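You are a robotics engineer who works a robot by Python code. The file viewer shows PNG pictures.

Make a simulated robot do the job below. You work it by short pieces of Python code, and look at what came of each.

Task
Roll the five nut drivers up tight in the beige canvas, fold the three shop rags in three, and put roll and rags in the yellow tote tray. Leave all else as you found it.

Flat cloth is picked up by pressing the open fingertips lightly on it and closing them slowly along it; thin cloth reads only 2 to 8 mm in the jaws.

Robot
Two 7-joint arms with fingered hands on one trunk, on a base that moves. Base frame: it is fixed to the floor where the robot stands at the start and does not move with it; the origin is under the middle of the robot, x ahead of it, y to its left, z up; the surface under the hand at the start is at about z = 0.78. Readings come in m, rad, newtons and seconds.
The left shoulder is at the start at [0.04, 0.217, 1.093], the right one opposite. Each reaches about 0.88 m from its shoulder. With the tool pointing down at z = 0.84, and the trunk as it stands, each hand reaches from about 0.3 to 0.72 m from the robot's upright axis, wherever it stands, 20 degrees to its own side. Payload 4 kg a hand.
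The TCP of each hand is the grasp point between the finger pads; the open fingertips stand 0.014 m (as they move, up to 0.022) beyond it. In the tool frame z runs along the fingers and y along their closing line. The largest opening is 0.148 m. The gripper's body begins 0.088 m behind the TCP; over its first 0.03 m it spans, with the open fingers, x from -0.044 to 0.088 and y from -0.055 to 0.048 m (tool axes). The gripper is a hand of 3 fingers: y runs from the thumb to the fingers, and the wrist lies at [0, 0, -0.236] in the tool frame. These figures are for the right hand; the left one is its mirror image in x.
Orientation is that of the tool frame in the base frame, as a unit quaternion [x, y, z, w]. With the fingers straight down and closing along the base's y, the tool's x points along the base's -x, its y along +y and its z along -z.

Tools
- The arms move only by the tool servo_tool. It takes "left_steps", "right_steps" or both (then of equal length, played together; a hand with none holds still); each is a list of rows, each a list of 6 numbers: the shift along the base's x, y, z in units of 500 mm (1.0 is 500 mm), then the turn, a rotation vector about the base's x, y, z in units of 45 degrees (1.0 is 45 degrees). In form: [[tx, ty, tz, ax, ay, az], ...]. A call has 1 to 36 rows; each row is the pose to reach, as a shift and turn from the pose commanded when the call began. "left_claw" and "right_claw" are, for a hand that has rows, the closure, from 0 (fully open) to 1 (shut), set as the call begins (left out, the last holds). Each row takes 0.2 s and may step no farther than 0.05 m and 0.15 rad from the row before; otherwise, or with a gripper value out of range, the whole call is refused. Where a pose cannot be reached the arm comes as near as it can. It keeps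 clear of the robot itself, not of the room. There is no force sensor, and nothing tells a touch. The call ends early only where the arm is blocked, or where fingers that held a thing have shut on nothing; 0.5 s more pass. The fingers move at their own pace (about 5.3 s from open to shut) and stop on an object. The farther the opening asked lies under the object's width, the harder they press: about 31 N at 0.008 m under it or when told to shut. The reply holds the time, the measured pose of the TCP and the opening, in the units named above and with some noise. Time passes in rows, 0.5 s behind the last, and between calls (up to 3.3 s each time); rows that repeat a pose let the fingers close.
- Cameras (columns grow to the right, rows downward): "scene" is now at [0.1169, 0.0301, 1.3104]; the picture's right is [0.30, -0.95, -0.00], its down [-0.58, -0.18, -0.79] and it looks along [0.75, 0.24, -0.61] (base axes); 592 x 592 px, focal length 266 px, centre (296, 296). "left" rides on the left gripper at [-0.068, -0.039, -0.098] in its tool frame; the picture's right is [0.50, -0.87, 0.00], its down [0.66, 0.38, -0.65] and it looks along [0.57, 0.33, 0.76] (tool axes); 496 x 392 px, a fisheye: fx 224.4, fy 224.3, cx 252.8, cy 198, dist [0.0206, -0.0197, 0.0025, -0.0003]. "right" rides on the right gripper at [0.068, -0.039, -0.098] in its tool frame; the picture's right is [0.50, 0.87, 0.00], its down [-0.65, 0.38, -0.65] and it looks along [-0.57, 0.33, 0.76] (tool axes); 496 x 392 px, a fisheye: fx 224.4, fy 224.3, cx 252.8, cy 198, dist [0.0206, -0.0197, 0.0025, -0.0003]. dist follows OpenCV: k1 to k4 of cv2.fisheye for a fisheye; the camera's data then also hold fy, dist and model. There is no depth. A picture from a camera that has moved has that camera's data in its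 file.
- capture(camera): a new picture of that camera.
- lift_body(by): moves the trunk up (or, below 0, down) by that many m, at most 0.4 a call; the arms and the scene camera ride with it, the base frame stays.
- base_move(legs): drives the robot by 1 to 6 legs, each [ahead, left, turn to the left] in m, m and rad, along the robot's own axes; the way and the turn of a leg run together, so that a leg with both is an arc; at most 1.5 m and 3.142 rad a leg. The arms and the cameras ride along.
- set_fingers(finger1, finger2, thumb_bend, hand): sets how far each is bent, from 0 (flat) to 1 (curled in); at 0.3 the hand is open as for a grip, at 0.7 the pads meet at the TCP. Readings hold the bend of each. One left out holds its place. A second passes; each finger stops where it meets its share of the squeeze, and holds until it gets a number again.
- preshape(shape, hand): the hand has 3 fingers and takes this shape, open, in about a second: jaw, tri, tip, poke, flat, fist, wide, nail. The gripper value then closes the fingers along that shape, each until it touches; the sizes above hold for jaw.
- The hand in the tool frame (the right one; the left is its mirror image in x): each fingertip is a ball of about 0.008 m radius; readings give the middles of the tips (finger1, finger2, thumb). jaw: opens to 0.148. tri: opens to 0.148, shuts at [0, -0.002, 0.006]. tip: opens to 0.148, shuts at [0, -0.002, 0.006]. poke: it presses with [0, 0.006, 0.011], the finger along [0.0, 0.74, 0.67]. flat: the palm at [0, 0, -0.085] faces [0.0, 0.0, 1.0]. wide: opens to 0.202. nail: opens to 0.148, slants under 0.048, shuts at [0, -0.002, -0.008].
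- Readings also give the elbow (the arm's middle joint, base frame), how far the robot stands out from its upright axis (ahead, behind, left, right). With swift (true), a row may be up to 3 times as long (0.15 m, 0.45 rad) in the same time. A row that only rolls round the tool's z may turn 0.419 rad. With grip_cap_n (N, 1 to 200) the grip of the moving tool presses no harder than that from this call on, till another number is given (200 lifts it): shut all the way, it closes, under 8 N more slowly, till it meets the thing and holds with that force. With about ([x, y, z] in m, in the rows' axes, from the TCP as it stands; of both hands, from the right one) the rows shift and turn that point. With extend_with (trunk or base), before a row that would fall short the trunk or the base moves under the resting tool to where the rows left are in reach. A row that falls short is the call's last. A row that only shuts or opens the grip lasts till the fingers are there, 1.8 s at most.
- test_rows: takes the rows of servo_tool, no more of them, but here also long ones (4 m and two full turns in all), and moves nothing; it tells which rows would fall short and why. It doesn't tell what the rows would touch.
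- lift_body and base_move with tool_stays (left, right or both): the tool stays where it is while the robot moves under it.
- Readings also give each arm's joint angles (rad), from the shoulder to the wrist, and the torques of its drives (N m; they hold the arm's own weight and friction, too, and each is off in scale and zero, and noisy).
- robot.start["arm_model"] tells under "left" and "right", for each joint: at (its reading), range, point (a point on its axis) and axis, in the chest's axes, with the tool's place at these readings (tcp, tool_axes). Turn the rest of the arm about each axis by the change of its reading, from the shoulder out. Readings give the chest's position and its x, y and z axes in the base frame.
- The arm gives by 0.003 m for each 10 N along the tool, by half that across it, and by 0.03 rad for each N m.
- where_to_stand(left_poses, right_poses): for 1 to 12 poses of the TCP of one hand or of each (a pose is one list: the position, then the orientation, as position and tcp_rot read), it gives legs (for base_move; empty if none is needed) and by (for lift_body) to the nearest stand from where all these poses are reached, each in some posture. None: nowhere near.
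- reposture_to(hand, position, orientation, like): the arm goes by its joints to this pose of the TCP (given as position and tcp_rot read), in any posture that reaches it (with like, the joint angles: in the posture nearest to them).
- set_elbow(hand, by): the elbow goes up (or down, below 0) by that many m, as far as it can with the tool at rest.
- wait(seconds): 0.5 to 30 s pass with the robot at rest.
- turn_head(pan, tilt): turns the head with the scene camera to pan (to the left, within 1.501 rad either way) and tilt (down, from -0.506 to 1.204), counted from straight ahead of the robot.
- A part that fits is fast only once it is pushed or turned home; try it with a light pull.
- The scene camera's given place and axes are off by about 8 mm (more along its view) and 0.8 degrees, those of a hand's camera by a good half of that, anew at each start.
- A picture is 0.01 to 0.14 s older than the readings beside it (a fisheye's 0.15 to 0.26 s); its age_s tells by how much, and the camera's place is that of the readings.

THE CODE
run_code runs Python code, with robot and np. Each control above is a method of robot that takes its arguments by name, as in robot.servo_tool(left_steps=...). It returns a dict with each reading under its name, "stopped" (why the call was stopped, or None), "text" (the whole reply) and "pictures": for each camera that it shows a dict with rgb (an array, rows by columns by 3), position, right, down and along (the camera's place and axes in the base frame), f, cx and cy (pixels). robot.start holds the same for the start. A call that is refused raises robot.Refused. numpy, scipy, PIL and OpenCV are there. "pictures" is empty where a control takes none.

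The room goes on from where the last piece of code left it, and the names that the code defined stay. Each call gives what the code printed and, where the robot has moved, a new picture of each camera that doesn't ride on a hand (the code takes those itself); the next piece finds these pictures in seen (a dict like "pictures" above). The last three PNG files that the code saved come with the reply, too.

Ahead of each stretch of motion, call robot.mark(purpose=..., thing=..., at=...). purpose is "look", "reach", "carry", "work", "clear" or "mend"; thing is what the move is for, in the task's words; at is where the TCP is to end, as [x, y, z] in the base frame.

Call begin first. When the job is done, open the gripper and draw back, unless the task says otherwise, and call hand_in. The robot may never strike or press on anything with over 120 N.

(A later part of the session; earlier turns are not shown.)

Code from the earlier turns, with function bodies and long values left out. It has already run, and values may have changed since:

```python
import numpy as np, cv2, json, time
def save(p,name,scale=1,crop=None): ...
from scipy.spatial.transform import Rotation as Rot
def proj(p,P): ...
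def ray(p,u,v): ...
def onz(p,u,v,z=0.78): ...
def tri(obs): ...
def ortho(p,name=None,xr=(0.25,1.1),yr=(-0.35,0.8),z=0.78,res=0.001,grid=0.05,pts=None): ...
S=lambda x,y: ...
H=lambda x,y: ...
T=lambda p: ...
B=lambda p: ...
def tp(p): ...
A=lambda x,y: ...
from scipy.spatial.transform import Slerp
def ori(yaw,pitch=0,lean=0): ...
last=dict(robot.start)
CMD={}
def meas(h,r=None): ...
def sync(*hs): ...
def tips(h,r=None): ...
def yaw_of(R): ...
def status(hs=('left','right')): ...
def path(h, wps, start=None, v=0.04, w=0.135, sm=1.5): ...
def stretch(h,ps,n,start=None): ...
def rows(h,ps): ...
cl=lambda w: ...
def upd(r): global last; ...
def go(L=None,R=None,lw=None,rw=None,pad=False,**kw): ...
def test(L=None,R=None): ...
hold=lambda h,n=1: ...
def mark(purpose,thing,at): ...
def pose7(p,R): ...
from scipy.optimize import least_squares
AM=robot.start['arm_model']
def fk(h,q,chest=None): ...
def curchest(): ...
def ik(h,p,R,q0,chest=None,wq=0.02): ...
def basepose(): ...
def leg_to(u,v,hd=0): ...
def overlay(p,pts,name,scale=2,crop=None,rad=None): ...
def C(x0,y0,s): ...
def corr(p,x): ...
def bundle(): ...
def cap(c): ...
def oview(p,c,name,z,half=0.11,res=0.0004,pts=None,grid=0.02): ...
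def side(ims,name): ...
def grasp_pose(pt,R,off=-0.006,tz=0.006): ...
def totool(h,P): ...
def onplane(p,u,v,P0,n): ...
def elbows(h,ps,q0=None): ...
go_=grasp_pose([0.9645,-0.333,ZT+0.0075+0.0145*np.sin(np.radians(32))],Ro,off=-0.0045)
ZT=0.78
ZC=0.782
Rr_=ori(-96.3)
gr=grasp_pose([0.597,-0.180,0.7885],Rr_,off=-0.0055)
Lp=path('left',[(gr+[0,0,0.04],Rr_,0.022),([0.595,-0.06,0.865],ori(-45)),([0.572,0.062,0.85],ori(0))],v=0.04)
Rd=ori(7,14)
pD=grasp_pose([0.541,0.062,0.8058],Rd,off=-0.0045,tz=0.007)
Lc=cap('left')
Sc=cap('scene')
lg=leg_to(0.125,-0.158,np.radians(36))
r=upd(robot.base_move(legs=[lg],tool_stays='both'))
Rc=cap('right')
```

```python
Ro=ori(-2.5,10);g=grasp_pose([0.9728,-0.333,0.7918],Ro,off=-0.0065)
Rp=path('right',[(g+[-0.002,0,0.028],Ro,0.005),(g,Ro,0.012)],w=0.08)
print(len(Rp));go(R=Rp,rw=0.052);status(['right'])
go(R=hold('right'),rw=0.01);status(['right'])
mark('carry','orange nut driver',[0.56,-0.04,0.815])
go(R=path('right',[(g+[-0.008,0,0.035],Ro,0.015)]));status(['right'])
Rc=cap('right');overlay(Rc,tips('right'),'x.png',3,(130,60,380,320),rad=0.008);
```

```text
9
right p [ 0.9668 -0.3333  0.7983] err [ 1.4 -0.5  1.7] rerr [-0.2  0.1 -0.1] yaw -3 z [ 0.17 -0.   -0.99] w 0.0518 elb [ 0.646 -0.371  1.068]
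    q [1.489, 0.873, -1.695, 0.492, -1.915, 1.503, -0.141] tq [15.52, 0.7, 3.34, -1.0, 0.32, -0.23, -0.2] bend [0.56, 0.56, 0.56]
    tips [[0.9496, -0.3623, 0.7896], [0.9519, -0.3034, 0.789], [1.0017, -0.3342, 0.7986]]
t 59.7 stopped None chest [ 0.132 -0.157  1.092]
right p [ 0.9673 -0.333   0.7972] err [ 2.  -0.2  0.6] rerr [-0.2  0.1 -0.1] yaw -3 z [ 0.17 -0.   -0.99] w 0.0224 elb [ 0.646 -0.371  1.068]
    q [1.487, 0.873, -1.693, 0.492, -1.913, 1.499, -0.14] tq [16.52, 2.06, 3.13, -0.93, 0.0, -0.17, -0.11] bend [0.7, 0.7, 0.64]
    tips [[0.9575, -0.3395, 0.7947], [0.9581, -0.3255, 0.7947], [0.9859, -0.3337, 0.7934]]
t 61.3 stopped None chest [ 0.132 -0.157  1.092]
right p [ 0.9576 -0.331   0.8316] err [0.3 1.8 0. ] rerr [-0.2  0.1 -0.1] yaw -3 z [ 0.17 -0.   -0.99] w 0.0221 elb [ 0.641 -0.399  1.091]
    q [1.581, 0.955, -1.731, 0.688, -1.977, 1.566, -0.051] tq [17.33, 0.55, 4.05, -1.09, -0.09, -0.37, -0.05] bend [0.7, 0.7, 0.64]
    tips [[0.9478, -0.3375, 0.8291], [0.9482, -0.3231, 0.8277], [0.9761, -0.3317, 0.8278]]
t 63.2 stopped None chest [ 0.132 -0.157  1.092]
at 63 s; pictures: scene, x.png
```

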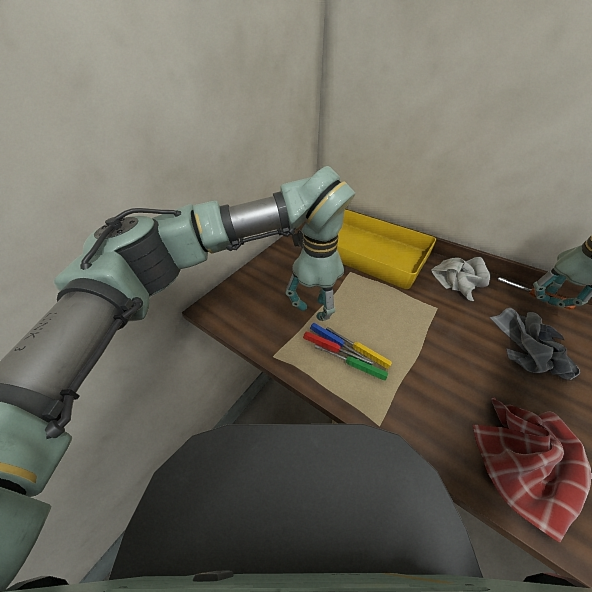

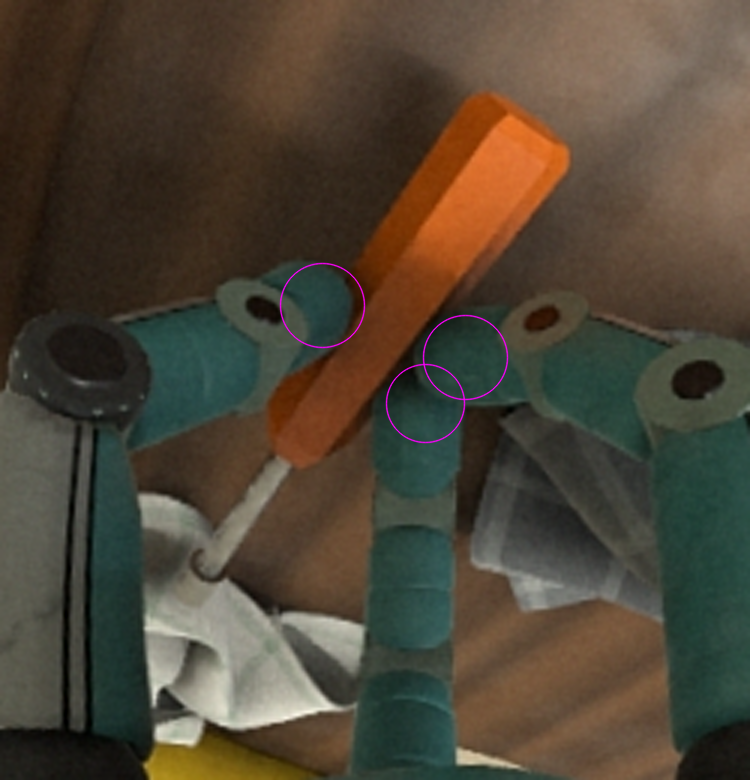

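```python
def chest_at(u,v,hd,z=1.092):
    R=Rot.from_rotvec([0,0,np.radians(hd)]).as_matrix();return np.array([u,v,z])+R@[0.0055,0.001,0],R
def ik2(h,p,R,q0,chest,ez):
    lo,hi=np.array(AM[h]['range']).T;lo=lo+0.03;hi=hi-0.03;lo[3]=0.35;q0=np.clip(q0,lo+1e-3,hi-1e-3)
    def f(q):
        P,Rt,pts=fk(h,q,chest);return np.r_[(P-p)*10,(Rt*R.inv()).as_rotvec()*2,0.004*(q-q0),0.15*(pts[3][2]-ez)]
    s=least_squares(f,q0,bounds=(lo,hi),max_nfev=40);P,Rt,pts=fk(h,s.x,chest)
    return s.x,np.linalg.norm(P-p),(Rt*R.inv()).magnitude(),pts
ql=np.array([1.6,0.8,-1.5,1.9,-2.2,2.1,0.2]);qr=np.array([1.6,0.1,-1.6,1.5,-2.1,1.8,1.0])
for st in[(0.14,-0.11,10),(0.135,-0.14,15),(0.14,-0.07,5)]:
  ch=chest_at(*st);print(st)
  for u,z,pt in[(0.465,0.795,0),(0.53,0.81,30),(0.6,0.81,-20),(0.6,0.81,-40),(0.66,0.81,-25),(0.75,0.83,0)]:
    for h,v,q in(('left',0.08,ql),('right',-0.06,qr)):
        q,e,er,pts=ik2(h,np.array([u,v,z]),ori(0,pt),q,ch,1.2);print('  ',h[0],u,pt,'e %.3f %.2f'%(e,er),pts[3].round(2),q.round(1),end='')
    print()
```

```text
(0.14, -0.11, 10)
   l 0.465 0 e 0.000 0.00 [0.44 0.31 1.19] [ 1.9  0.5 -2.3  2.3 -2.   1.1  1.3]   r 0.465 0 e 0.000 0.00 [ 0.57 -0.26  1.19] [ 1.9  0.1 -2.1  2.2 -1.9  1.1  1.9]
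   l 0.53 30 e 0.000 0.00 [0.44 0.3  1.19] [ 1.9  0.4 -2.4  2.5 -2.8  1.4  1.8]   r 0.53 30 e 0.000 0.00 [ 0.56 -0.22  1.19] [ 1.9 -0.  -2.2  2.3 -2.5  1.6  2.1]
   l 0.6 -20 e 0.000 0.00 [0.48 0.22 1.17] [ 1.8  0.2 -2.3  1.3 -1.3  1.5  0.2]   r 0.6 -20 e 0.000 0.00 [ 0.57 -0.28  1.17] [ 1.8  0.1 -2.3  1.4 -1.2  1.4  0.7]
   l 0.6 -40 e 0.000 0.00 [0.51 0.14 1.11] [ 1.7 -0.  -2.5  0.8 -1.2  2.1 -0.4]   r 0.6 -40 e 0.000 0.00 [ 0.57 -0.23  1.12] [ 1.7 -0.  -2.4  0.9 -1.   1.8  0.1]
   l 0.66 -25 e 0.000 0.00 [0.51 0.15 1.12] [ 1.7 -0.  -2.5  0.7 -1.2  1.9 -0.3]   r 0.66 -25 e 0.000 0.00 [ 0.57 -0.24  1.13] [ 1.7  0.  -2.3  0.9 -1.1  1.7  0.2]
   l 0.75 0 e 0.000 0.00 [0.5  0.16 1.16] [ 1.8  0.  -2.4  0.9 -1.2  1.4  0. ]   r 0.75 0 e 0.000 0.00 [ 0.57 -0.25  1.16] [ 1.8  0.1 -2.2  1.  -1.4  1.4  0.5]
(0.135, -0.14, 15)
   l 0.465 0 e 0.000 0.00 [0.4  0.3  1.19] [ 1.9  0.5 -2.3  2.2 -1.9  1.1  1.1]   r 0.465 0 e 0.000 0.00 [ 0.57 -0.26  1.19] [ 1.9  0.1 -2.2  2.1 -1.9  1.1  1.9]
   l 0.53 30 e 0.000 0.00 [0.4  0.3  1.19] [ 1.9  0.4 -2.4  2.4 -2.8  1.2  1.6]   r 0.53 30 e 0.000 0.00 [ 0.56 -0.21  1.19] [ 1.9 -0.  -2.2  2.2 -2.5  1.6  2.2]
   l 0.6 -20 e 0.000 0.00 [0.46 0.18 1.17] [ 1.8  0.1 -2.4  1.2 -1.2  1.5  0. ]   r 0.6 -20 e 0.000 0.00 [ 0.59 -0.29  1.16] [ 1.8  0.2 -2.2  1.4 -1.2  1.4  0.7]
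   l 0.6 -40 e 0.000 0.00 [0.48 0.1  1.06] [ 1.6 -0.2 -2.5  0.4 -1.5  2.5 -0.8]   r 0.6 -40 e 0.000 0.00 [ 0.58 -0.24  1.12] [ 1.7  0.1 -2.4  1.  -1.   1.8  0.2]
   l 0.66 -25 e 0.001 0.00 [0.48 0.1  1.07] [ 1.6 -0.2 -2.4  0.4 -1.5  2.2 -0.6]   r 0.66 -25 e 0.000 0.00 [ 0.58 -0.25  1.13] [ 1.7  0.1 -2.3  0.9 -1.1  1.7  0.3]
   l 0.75 0 e 0.000 0.00 [0.48 0.13 1.12] [ 1.7 -0.1 -2.3  0.6 -1.3  1.5 -0.2]   r 0.75 0 e 0.000 0.00 [ 0.58 -0.26  1.16] [ 1.8  0.1 -2.3  1.  -1.4  1.4  0.6]
(0.14, -0.07, 5)
   l 0.465 0 e 0.000 0.00 [0.48 0.31 1.19] [ 1.9  0.4 -2.3  2.3 -2.   1.1  1.4]   r 0.465 0 e 0.000 0.00 [ 0.55 -0.27  1.19] [ 1.9  0.1 -2.2  2.2 -1.9  1.1  1.8]
   l 0.53 30 e 0.003 0.01 [0.49 0.29 1.19] [ 1.9  0.4 -2.3  2.5 -2.8  1.4  1.8]   r 0.53 30 e 0.000 0.00 [ 0.55 -0.23  1.19] [ 1.9 -0.  -2.2  2.3 -2.6  1.6  2.1]
   l 0.6 -20 e 0.000 0.00 [0.51 0.24 1.17] [ 1.8  0.2 -2.3  1.4 -1.3  1.5  0.3]   r 0.6 -20 e 0.000 0.00 [ 0.55 -0.26  1.18] [ 1.9  0.1 -2.3  1.4 -1.1  1.4  0.6]
   l 0.6 -40 e 0.000 0.00 [0.53 0.18 1.12] [ 1.7  0.1 -2.4  0.9 -1.2  2.  -0.2]   r 0.6 -40 e 0.000 0.00 [ 0.56 -0.22  1.12] [ 1.7 -0.  -2.4  0.9 -1.   1.9  0. ]
   l 0.66 -25 e 0.000 0.00 [0.52 0.18 1.14] [ 1.7  0.  -2.4  0.9 -1.2  1.8 -0.1]   r 0.66 -25 e 0.000 0.00 [ 0.56 -0.22  1.13] [ 1.7 -0.  -2.4  0.9 -1.1  1.7  0.1]
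   l 0.75 0 e 0.000 0.00 [0.52 0.22 1.14] [ 1.7  0.2 -2.1  1.  -1.5  1.5  0.2]   r 0.75 0 e 0.000 0.00 [ 0.56 -0.24  1.15] [ 1.8  0.  -2.2  1.  -1.4  1.4  0.5]
at 63 s; pictures: none, as the robot has not moved
```

```python
Re=ori(4);pE=grasp_pose([0.561,-0.038,0.8125],Re,off=-0.005,tz=0.009)
Rp=path('right',[([0.92,-0.32,0.885],Ro,0.03),([0.60,-0.08,0.88],Re),(pE+[0,0,0.025],Re,0.025)],v=0.045)
Lp=path('left',[([0.49,0.135,0.87],ori(0))],v=0.02)
r=test(L=Lp+[Lp[-1]]*(len(Rp)-len(Lp)),R=Rp);print(elbows('left',Lp)[-1])
if 'every row' in r['text']:
    go(L=Lp,R=Rp,pad=True);status()
    Lc,Rc,Sc=cap('left'),cap('right'),cap('scene');save(Lc,'l.png',2.5);save(Rc,'r.png',2.5);save(Sc,'s.png',7,(260,280,420,420))
```

```text
every row is in reach
left fingertips at the last pose, as now bent (base frame): [[0.371, 0.338, 0.864], [0.389, 0.298, 0.864], [0.415, 0.334, 0.864]]
right fingertips at the last pose, as now bent (base frame): [[0.517, 0.181, 0.846], [0.511, 0.193, 0.845], [0.539, 0.2, 0.841]]
[ 0.2765  0.3105  1.0655  0.      0.      1.4767  0.2962 -1.3994  1.7339 -2.3754  2.1372  0.058 ]
left p [0.4892 0.1364 0.8699] err [-0.8  1.4 -0.1] rerr [-0.   0.3  0. ] yaw 0 z [-0. -0. -1.] w 0.035 elb [0.275 0.314 1.069]
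    q [1.489, 0.295, -1.41, 1.749, -2.361, 2.131, 0.08] tq [14.82, 1.31, 8.09, -0.37, -0.4, 0.03, -0.05] bend [0.61, 0.61, 0.61]
    tips [[0.4765, 0.1585, 0.8639], [0.476, 0.1152, 0.8638], [0.515, 0.1366, 0.8637]]
right p [ 0.5559 -0.0364  0.8473] err [-0.1  2.   0.8] rerr [-0.1 -0.1 -0.2] yaw 4 z [ 0. -0. -1.] w 0.0221 elb [ 0.652 -0.299  1.096]
    q [1.585, 0.679, -1.614, 2.101, -2.178, 1.864, 1.391] tq [16.14, 1.35, 6.86, -0.42, 0.0, -0.29, -0.09] bend [0.7, 0.7, 0.64]
    tips [[0.5466, -0.044, 0.8465], [0.5452, -0.0297, 0.8451], [0.5735, -0.0351, 0.8404]]
t 67.8 stopped None chest [ 0.131 -0.156  1.093]
at 68 s; pictures: scene, l.png, r.png, s.png
```

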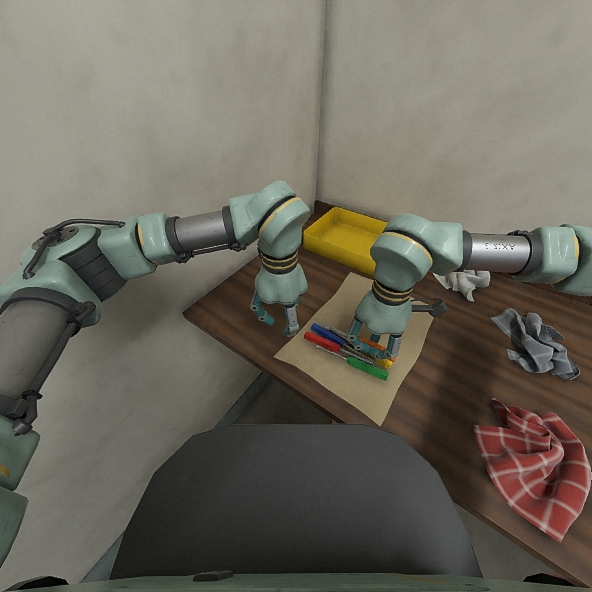

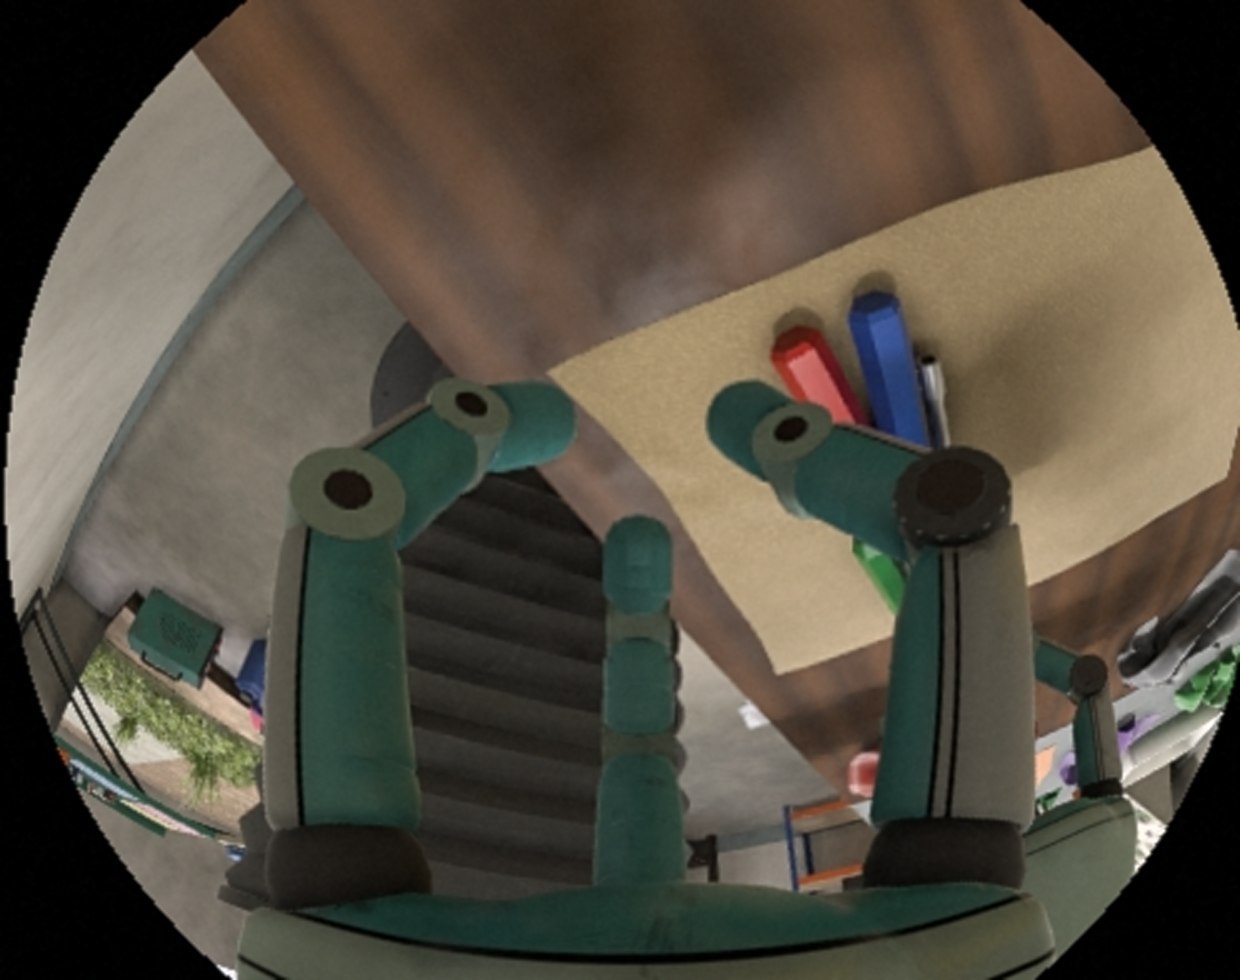

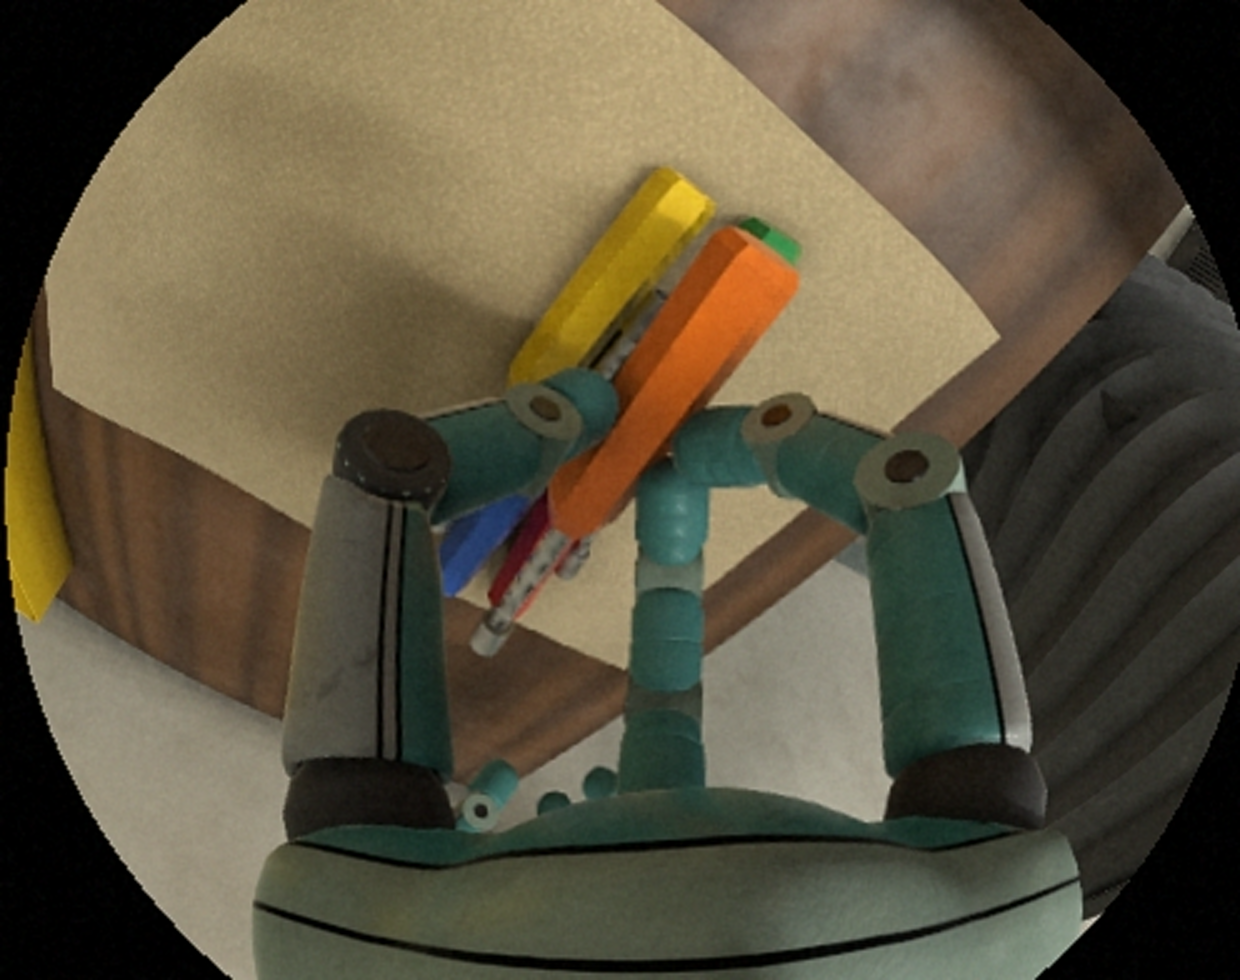

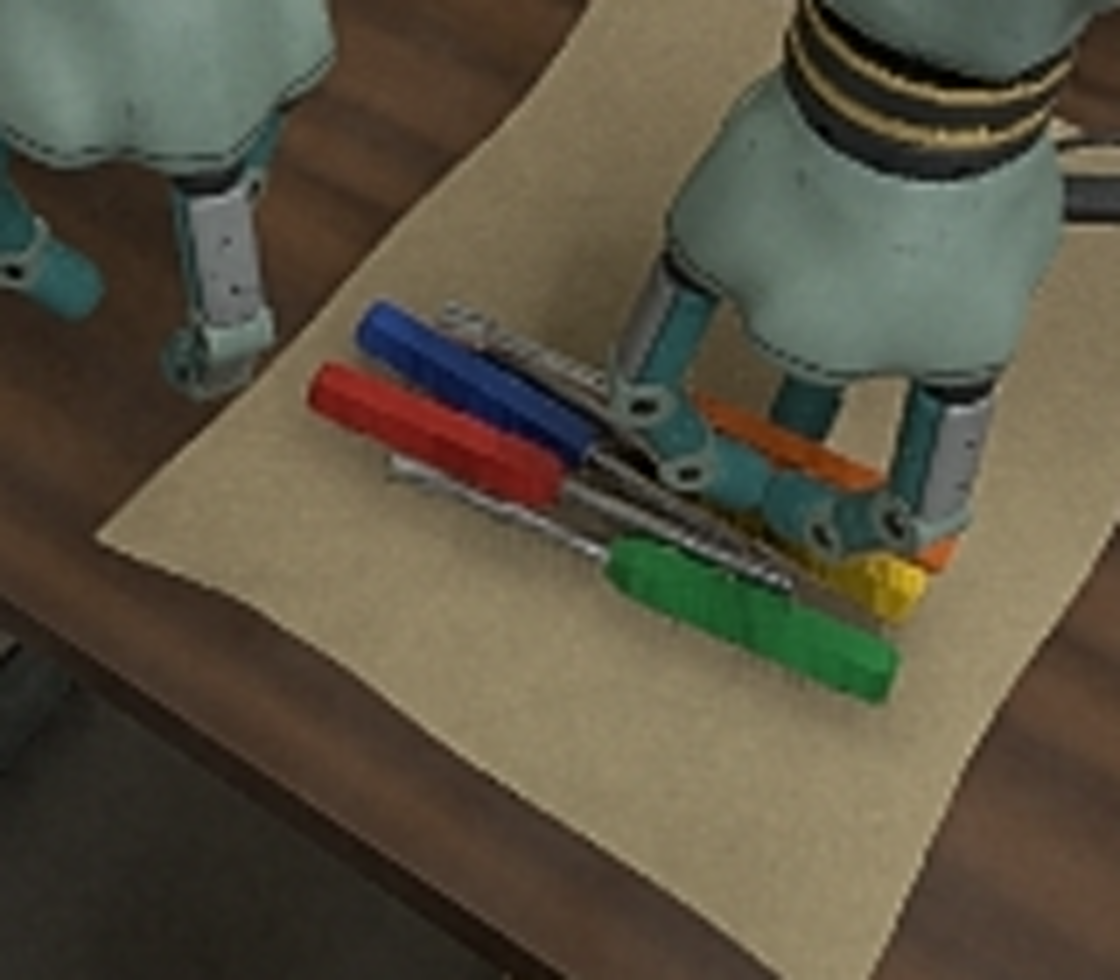

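```python
h25=C(0,0,2.5);s7=C(260,280,7)
X,e=tri([(Rc,*h25(482,646)),(Sc,*s7(444,313))]);print('socket',X,e,totool('right',X))
X2,e=tri([(Rc,*h25(762,255)),(Sc,*s7(945,548))]);print('butt',X2,e,totool('right',X2))
for nm,o in{'redbutt':[(Lc,*h25(797,345)),(Sc,*s7(322,386))],'bluebutt':[(Lc,*h25(873,308)),(Sc,*s7(372,325))],'greenbutt':[(Rc,*h25(772,238)),(Sc,*s7(887,678))],'ybutt':[(Rc,*h25(688,193)),(Sc,*s7(908,593))],'NR':[(Rc,*h25(1000,338)),(Lc,*h25(778,675))],'NL':[(Lc,*h25(548,371)),(Sc,*s7(95,538))]}.items(): print(nm,tri(o))
```

```text
socket [0.5529 0.0756 0.837 ] [array([ 1.7, -1.1]), array([-0.1, -0.9])] [-0.1119 -0.0044  0.0101]
butt [ 0.5631 -0.0841  0.8352] [array([ 0.6, -0.6]), array([-0.2, -0.1])] [ 0.0481 -0.004   0.0122]
redbutt (array([0.534 , 0.107 , 0.7915]), [array([-0.5, -0.1]), array([ 0.1, -0.1])])
bluebutt (array([0.5647, 0.1079, 0.7912]), [array([0.2, 0. ]), array([-0.1,  0. ])])
greenbutt (array([ 0.5468, -0.0853,  0.7865]), [array([ 1. , -1.1]), array([-0.5, -0.3])])
ybutt (array([ 0.5753, -0.0806,  0.7892]), [array([ 0.1, -0.1]), array([-0., -0.])])
NR (array([ 0.4507, -0.1149,  0.7801]), [array([1. , 0.7]), array([ 0.4, -0.6])])
NL (array([0.4489, 0.1363, 0.7816]), [array([-0., -0.]), array([-0., -0.])])
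at 68 s; pictures: none, as the robot has not moved
```

```python
sync()
pE=np.array([0.555,-0.038,0.8225])
go(R=path('right',[(pE,Re,0.012)]));status(['right'])
go(R=hold('right'),rw=0.038)
mark('clear','orange nut driver',[0.49,-0.075,0.86])
go(R=path('right',[(pE+[0,0,0.03],Re,0.02),([0.49,-0.075,0.865],ori(0),0.03)]));status(['right'])
Lc,Rc,Sc=cap('left'),cap('right'),cap('scene');oview(Rc,[0.54,0.01],'o.png',0.795,half=0.13);save(Sc,'s.png',7,(260,280,420,420))
```

```text
right p [ 0.555  -0.0378  0.8223] err [-0.   0.2 -0.2] rerr [-0.3 -0.   0.4] yaw 4 z [ 0. -0. -1.] w 0.0221 elb [ 0.652 -0.299  1.08 ]
    q [1.534, 0.679, -1.637, 2.1, -2.22, 1.827, 1.4] tq [15.65, 0.32, 5.72, -0.56, 0.04, -0.27, -0.11] bend [0.7, 0.7, 0.64]
    tips [[0.5457, -0.0455, 0.8215], [0.5441, -0.0312, 0.8201], [0.5725, -0.0364, 0.8154]]
t 69.1 stopped None chest [ 0.131 -0.156  1.093]
right p [ 0.4897 -0.0753  0.8646] err [-0.3 -0.3 -0.4] rerr [ 0.1 -0.1  0.2] yaw 0 z [ 0.  0. -1.] w 0.0378 elb [ 0.652 -0.302  1.1  ]
    q [1.599, 0.688, -1.559, 2.381, -2.162, 1.92, 1.698] tq [14.38, -0.09, 5.7, -0.01, -0.06, -0.01, -0.1] bend [0.6, 0.6, 0.6]
    tips [[0.4757, -0.0995, 0.8585], [0.4765, -0.0517, 0.8589], [0.517, -0.075, 0.8584]]
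t 71.9 stopped None chest [ 0.131 -0.156  1.091]
at 72 s; pictures: scene, o.png, s.png
```

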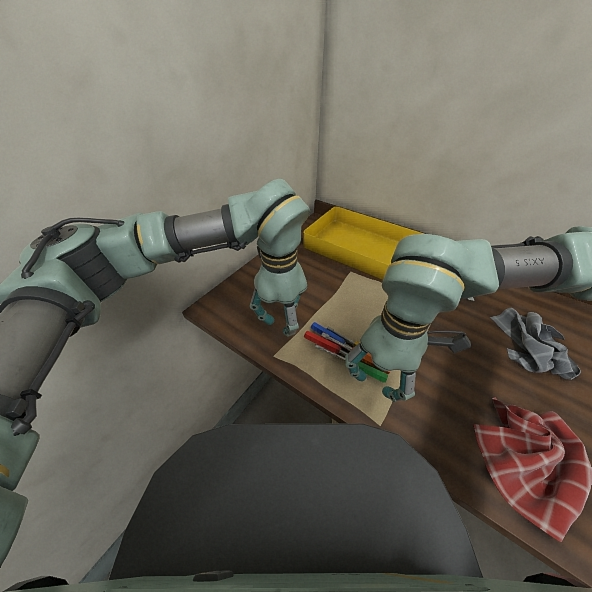

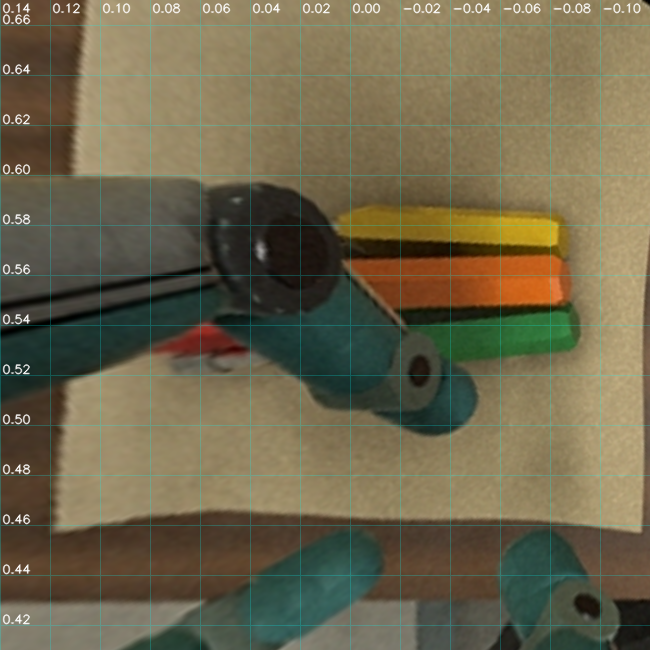

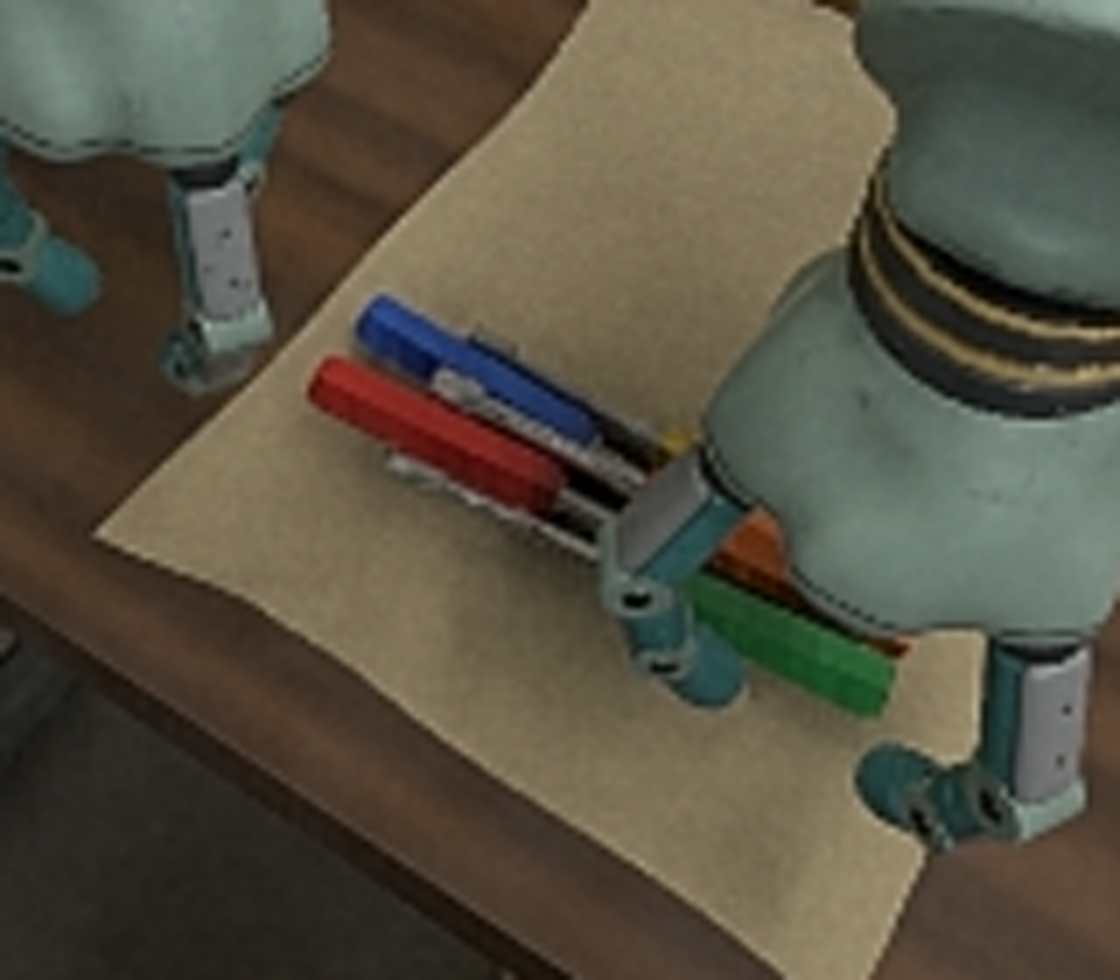

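```python
mark('reach','beige canvas',[0.465,0.085,0.795])
go(L=path('left',[([0.485,0.09,0.862],ori(0))],v=0.025),lw=0.05)
r=upd(robot.set_elbow(hand='left',by=0.17));print(r['stopped']);status(['left'])
ch=chest_at(0.14,-0.11,10);q,e,er,pts=ik(h:='left',*meas('left'),np.array(last['left_joint angles']),ch);print(q,e,pts[3])
```

```text
None
left p [0.4851 0.0904 0.8624] err [0.1 0.4 0.4] rerr [-0.  -0.4  0. ] yaw 0 z [ 0.01 -0.   -1.  ] w 0.0498 elb [0.295 0.26  1.222]
    q [1.969, 0.136, -2.059, 1.808, -1.609, 1.272, 0.515] tq [15.62, 1.85, 6.36, -3.27, -0.44, 0.0, -0.07] bend [0.56, 0.56, 0.57]
    tips [[0.468, 0.1194, 0.8562], [0.468, 0.0612, 0.8565], [0.5174, 0.0906, 0.8563]]
t 75.0 stopped None chest [ 0.131 -0.156  1.092]
[ 2.0393  0.5418 -2.1583  2.2452 -1.7928  1.2614  1.0279] 1.6841794606298376e-05 [0.4062 0.3258 1.2271]
at 75 s; pictures: scene
```

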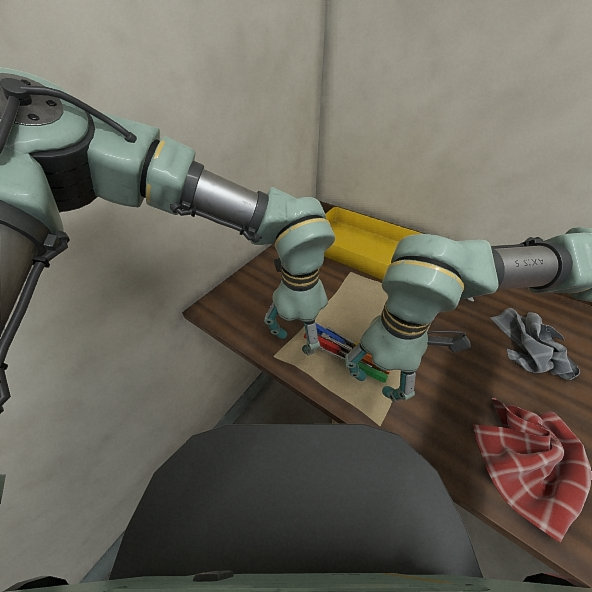

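```python
lg=leg_to(0.138,-0.118,np.radians(11));print(lg)
r=upd(robot.base_move(legs=[lg],tool_stays='both'));print(r['stopped'],basepose(),last['stands out']);status();sync()
Lc,Rc,Sc=cap('left'),cap('right'),cap('scene')
side([oview(Lc,[0.5,0.03],None,ZC,half=0.13,pts=tips('left')),oview(Rc,[0.5,-0.02],None,ZC,half=0.13,pts=tips('right'))],'o.png')
```

```text
[0.027707106208524644, 0.03275581208821209, -0.43688009105397907]
None (array([ 0.1369, -0.1206]), np.float64(0.20086630877335526)) [0.46, 0.28, 0.46, 0.36]
left p [0.4831 0.0923 0.8625] err [-1.9  2.3  0.5] rerr [-0.1 -0.2  0. ] yaw 0 z [ 0. -0. -1.] w 0.0498 elb [0.392 0.321 1.236]
    q [2.077, 0.532, -2.19, 2.243, -1.759, 1.225, 1.0] tq [11.91, -0.75, 6.26, -2.33, -0.27, 0.04, 0.01] bend [0.56, 0.56, 0.57]
    tips [[0.4659, 0.1213, 0.8563], [0.4659, 0.0631, 0.8567], [0.5153, 0.0925, 0.8563]]
right p [ 0.489  -0.0729  0.865 ] err [-1.   2.1  0. ] rerr [0.1 0.1 0.6] yaw 1 z [-0.  0. -1.] w 0.0378 elb [ 0.586 -0.335  1.109]
    q [1.62, 0.314, -1.587, 2.166, -2.135, 1.873, 1.44] tq [16.69, -0.16, 5.88, -0.54, 0.07, -0.17, -0.12] bend [0.6, 0.6, 0.6]
    tips [[0.4752, -0.0972, 0.8589], [0.4757, -0.0494, 0.8594], [0.5163, -0.0724, 0.8588]]
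t 79.5 stopped None chest [ 0.143 -0.116  1.091]
at 80 s; pictures: scene, o.png
```

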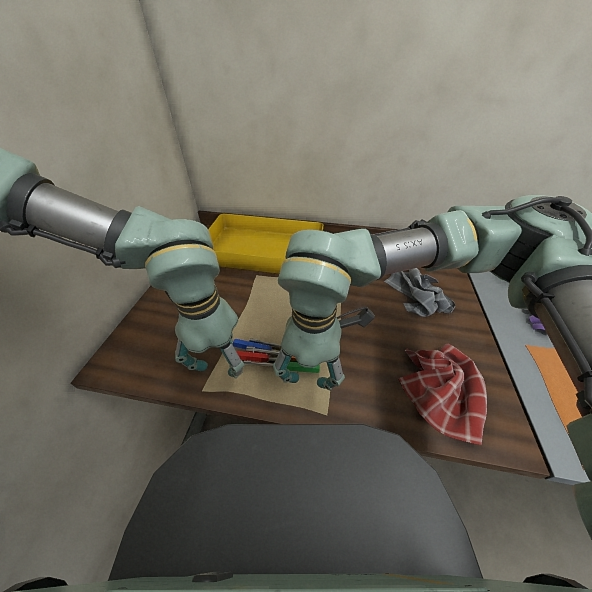

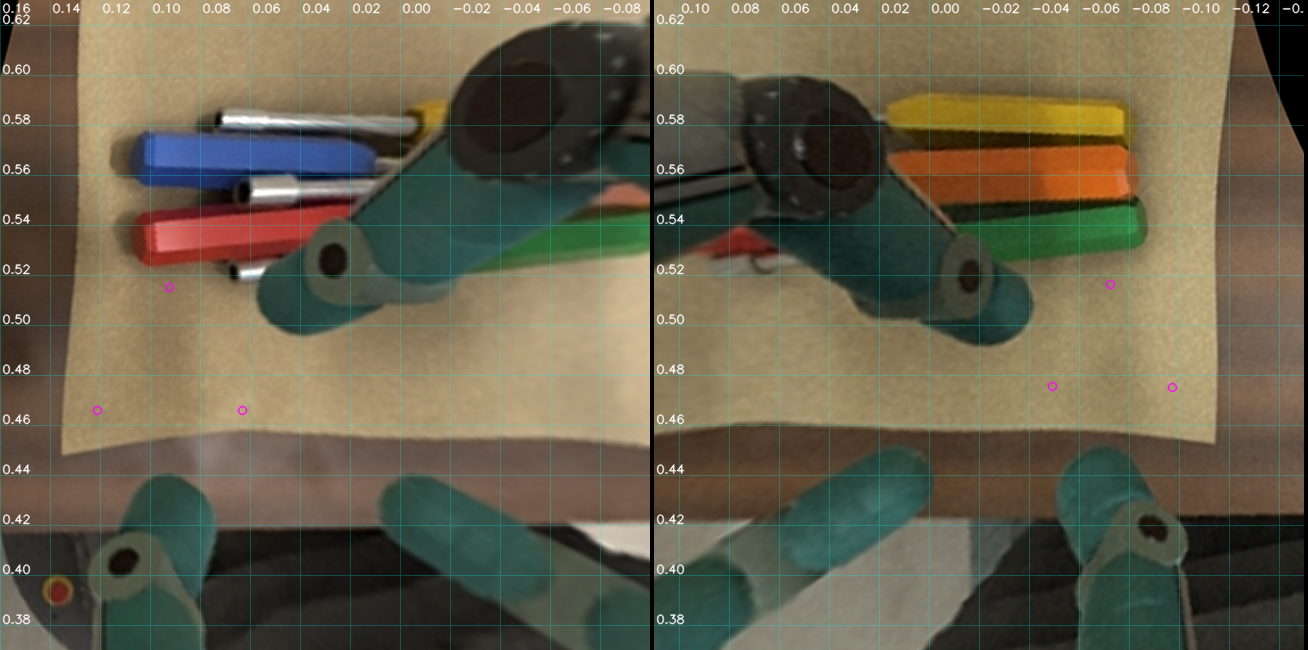

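```python
for h in('left','right'):
    r=upd(robot.set_fingers(finger1=0.69,finger2=0.69,thumb_bend=0.54,hand=h));print(h,r['clock'],r[h+'_bend'],r[h+'_fingertips'],r[h+'_gripper_width'],r[h+'_shape'])
print(r['text'][-300:])
pl=np.array([0.467,0.082,0.806]);pr=np.array([0.465,-0.062,0.806])
Lp=path('left',[(pl,ori(0))],v=0.022);Rp=path('right',[(pr,ori(0))],v=0.022)
r=test(L=Lp+[(pl-[0,0,0.013],ori(0))],R=stretch('right',Rp,len(Lp))+[(pr-[0,0,0.013],ori(0))])
```

```text
left 81.4 [0.69, 0.69, 0.54] [[-0.0087, 0.0058, 0.0061], [0.0088, 0.0048, 0.006], [0.0, -0.0369, 0.0061]] 0.0286 fingers
right 83.4 [0.69, 0.69, 0.54] [[0.0074, 0.0047, 0.0063], [-0.0088, 0.0051, 0.0067], [-0.0001, -0.0378, 0.0065]] 0.0283 fingers
71, 1.109]
trunk travel left (down, up): [-0.262, 0.244]
robot x, y, heading: [0.174, -0.0548, 0.618]
stands out: [0.46, 0.28, 0.46, 0.36]
chest position: [0.1775, -0.0486, 1.0913]
chest axes: [[0.8178, 0.5755, -0.0044], [-0.5755, 0.8178, -0.0004], [0.0034, 0.0029, 1.0]]
head pan, tilt: [0.0, 0.801]
every row is in reach
left fingertips at the last pose, as now bent (base frame): [[0.386, 0.269, 0.787], [0.393, 0.253, 0.787], [0.428, 0.278, 0.787]]
right fingertips at the last pose, as now bent (base frame): [[0.449, 0.121, 0.786], [0.443, 0.136, 0.786], [0.485, 0.146, 0.786]]
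at 83 s; pictures: scene
```

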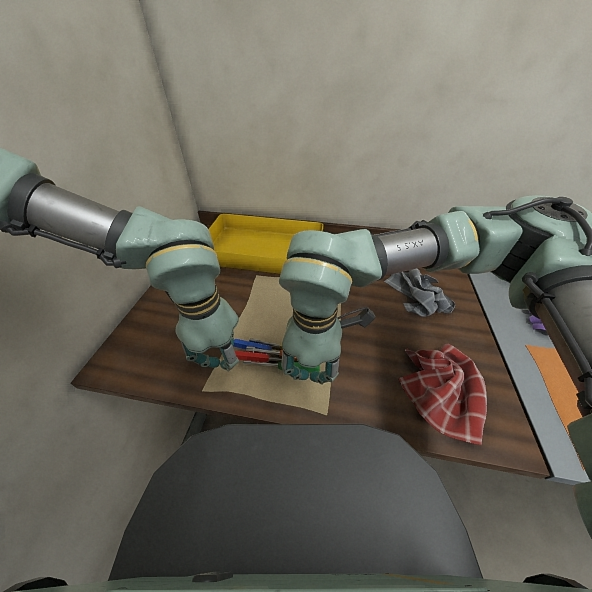

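```python
def views(c,z=None,half=0.13,sc=1.5,scrop=None):
    global Lc,Rc,Sc
    Lc,Rc,Sc=cap('left'),cap('right'),cap('scene')
    side([cv2.resize(Lc['rgb'],None,fx=sc,fy=sc,interpolation=cv2.INTER_CUBIC),cv2.resize(Rc['rgb'],None,fx=sc,fy=sc,interpolation=cv2.INTER_CUBIC)],'h.png')
    uv=proj(Sc,[c[0],c[1],z or 0.8]);x0=int(np.clip(uv[0]-110,0,372));y0=int(np.clip(uv[1]-75,0,442))
    global s5c; s5c=C(x0,y0,5.5); save(Sc,'s.png',5.5,(x0,y0,x0+220,y0+150))
Lp=path('left',[(pl,ori(0),0.025),(pl-[0,0,0.0125],ori(0),0.006)]);Rp=path('right',[(pr,ori(0),0.025),(pr-[0,0,0.0125],ori(0),0.006)])
go(L=Lp,R=Rp);status();views([0.52,0.01])
```

```text
left p [0.4666 0.0805 0.7951] err [-0.4 -1.5  1.6] rerr [-0.1 -0.2  0. ] yaw 0 z [ 0. -0. -1.] w 0.0285 elb [0.422 0.31  1.187]
    q [1.911, 0.48, -2.239, 2.279, -1.988, 1.164, 1.213] tq [11.79, -0.92, 5.17, -1.54, -0.58, -0.05, 0.09] bend [0.69, 0.69, 0.54]
    tips [[0.4609, 0.0892, 0.789], [0.4618, 0.0726, 0.7897], [0.5036, 0.0806, 0.7891]]
right p [ 0.4646 -0.0627  0.7953] err [-0.4 -0.7  1.8] rerr [0.1 0.1 0.1] yaw 0 z [-0.  0. -1.] w 0.0278 elb [ 0.584 -0.314  1.056]
    q [1.482, 0.255, -1.693, 2.185, -2.3, 1.815, 1.566] tq [13.88, -0.55, 4.55, -0.23, -0.18, -0.36, -0.13] bend [0.69, 0.69, 0.54]
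    tips [[0.4599, -0.0701, 0.789], [0.4595, -0.0539, 0.7886], [0.5024, -0.0626, 0.7888]]
t 85.1 stopped None chest [ 0.142 -0.116  1.092]
at 85 s; pictures: scene, h.png, s.png
```

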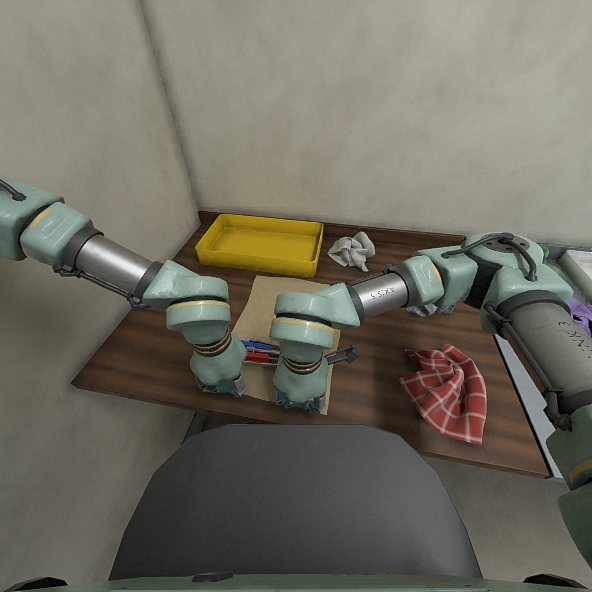

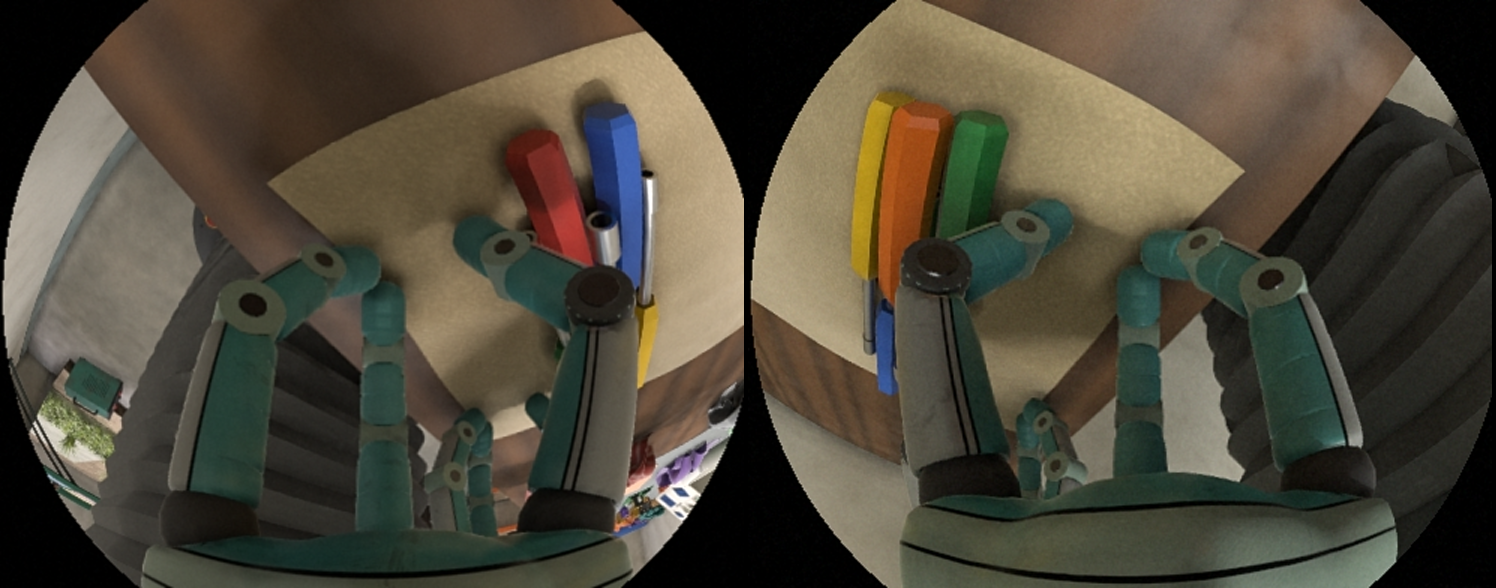

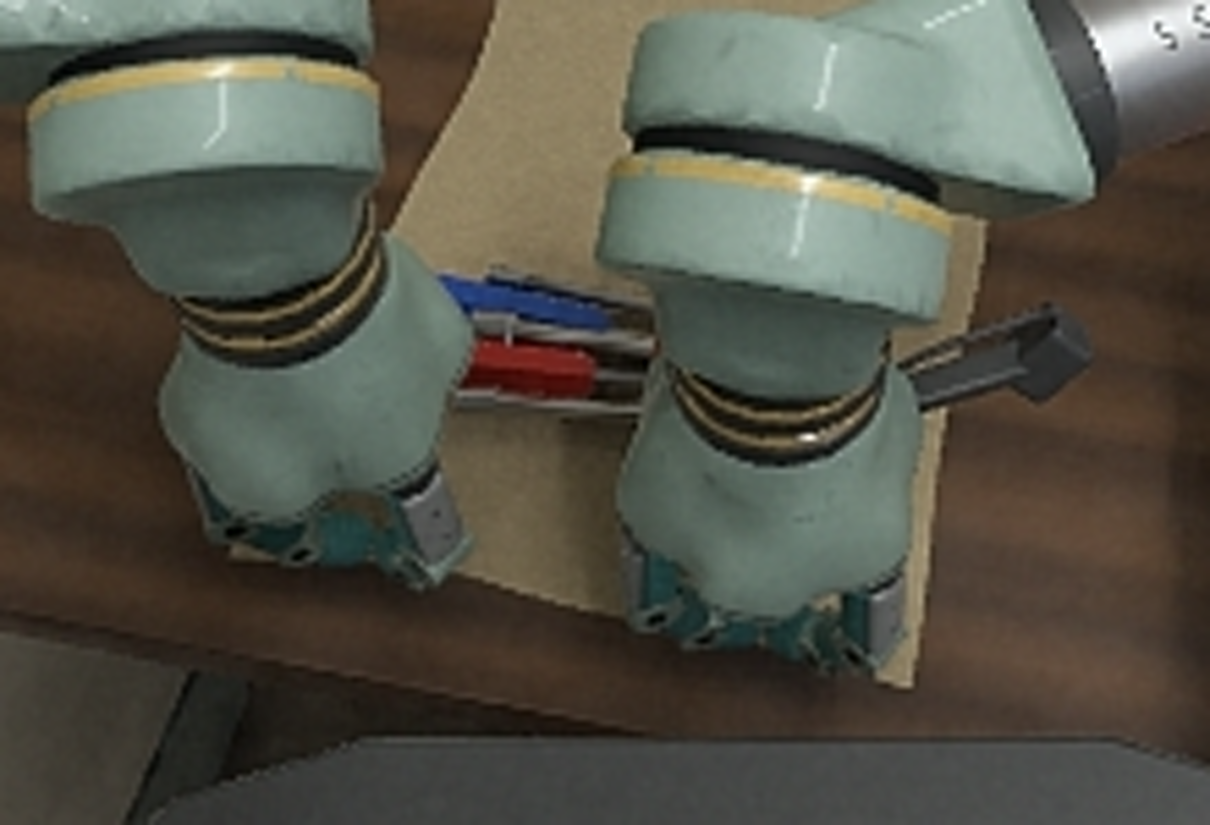

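```python
mark('work','beige canvas',[0.49,0.01,0.794])
def lin(h,d,n,R=None):
    p0,R0_=CMD[h];sl=Slerp([0,1],Rot.concatenate([R0_,R if R is not None else R0_]))
    return [(p0+np.array(d)*(i+1)/n,sl([(i+1)/n])[0]) for i in range(n)]
Lp=lin('left',[0.022,0,0],9);Rp=lin('right',[0.022,0,0],9)
go(L=Lp+Lp[-1:]*3,R=Rp+Rp[-1:]*3,lw=0,rw=0);status();views([0.52,0.01])
```

```text
left p [0.4883 0.0803 0.7962] err [-0.7 -1.7  2.7] rerr [-0.1 -0.2  0. ] yaw 0 z [ 0. -0. -1.] w 0.0 elb [0.425 0.304 1.189]
    q [1.92, 0.461, -2.243, 2.196, -1.92, 1.147, 1.131] tq [11.37, -0.49, 4.62, -2.05, -0.6, -0.28, -0.04] bend [0.71, 0.7, 0.69]
    tips [[0.4853, 0.0824, 0.7896], [0.4864, 0.0726, 0.7898], [0.4984, 0.0804, 0.7898]]
right p [ 0.4864 -0.0636  0.7961] err [-0.6 -1.6  2.6] rerr [0.1 0.1 0.1] yaw 0 z [-0.  0. -1.] w 0.0 elb [ 0.585 -0.324  1.06 ]
    q [1.494, 0.281, -1.691, 2.124, -2.272, 1.796, 1.487] tq [13.7, -0.11, 4.25, -0.7, -0.24, -0.55, -0.14] bend [0.71, 0.7, 0.7]
    tips [[0.4829, -0.0647, 0.7891], [0.4856, -0.0546, 0.7898], [0.4926, -0.0635, 0.7885]]
t 87.8 stopped None chest [ 0.141 -0.117  1.09 ]
at 88 s; pictures: scene, h.png, s.png
```

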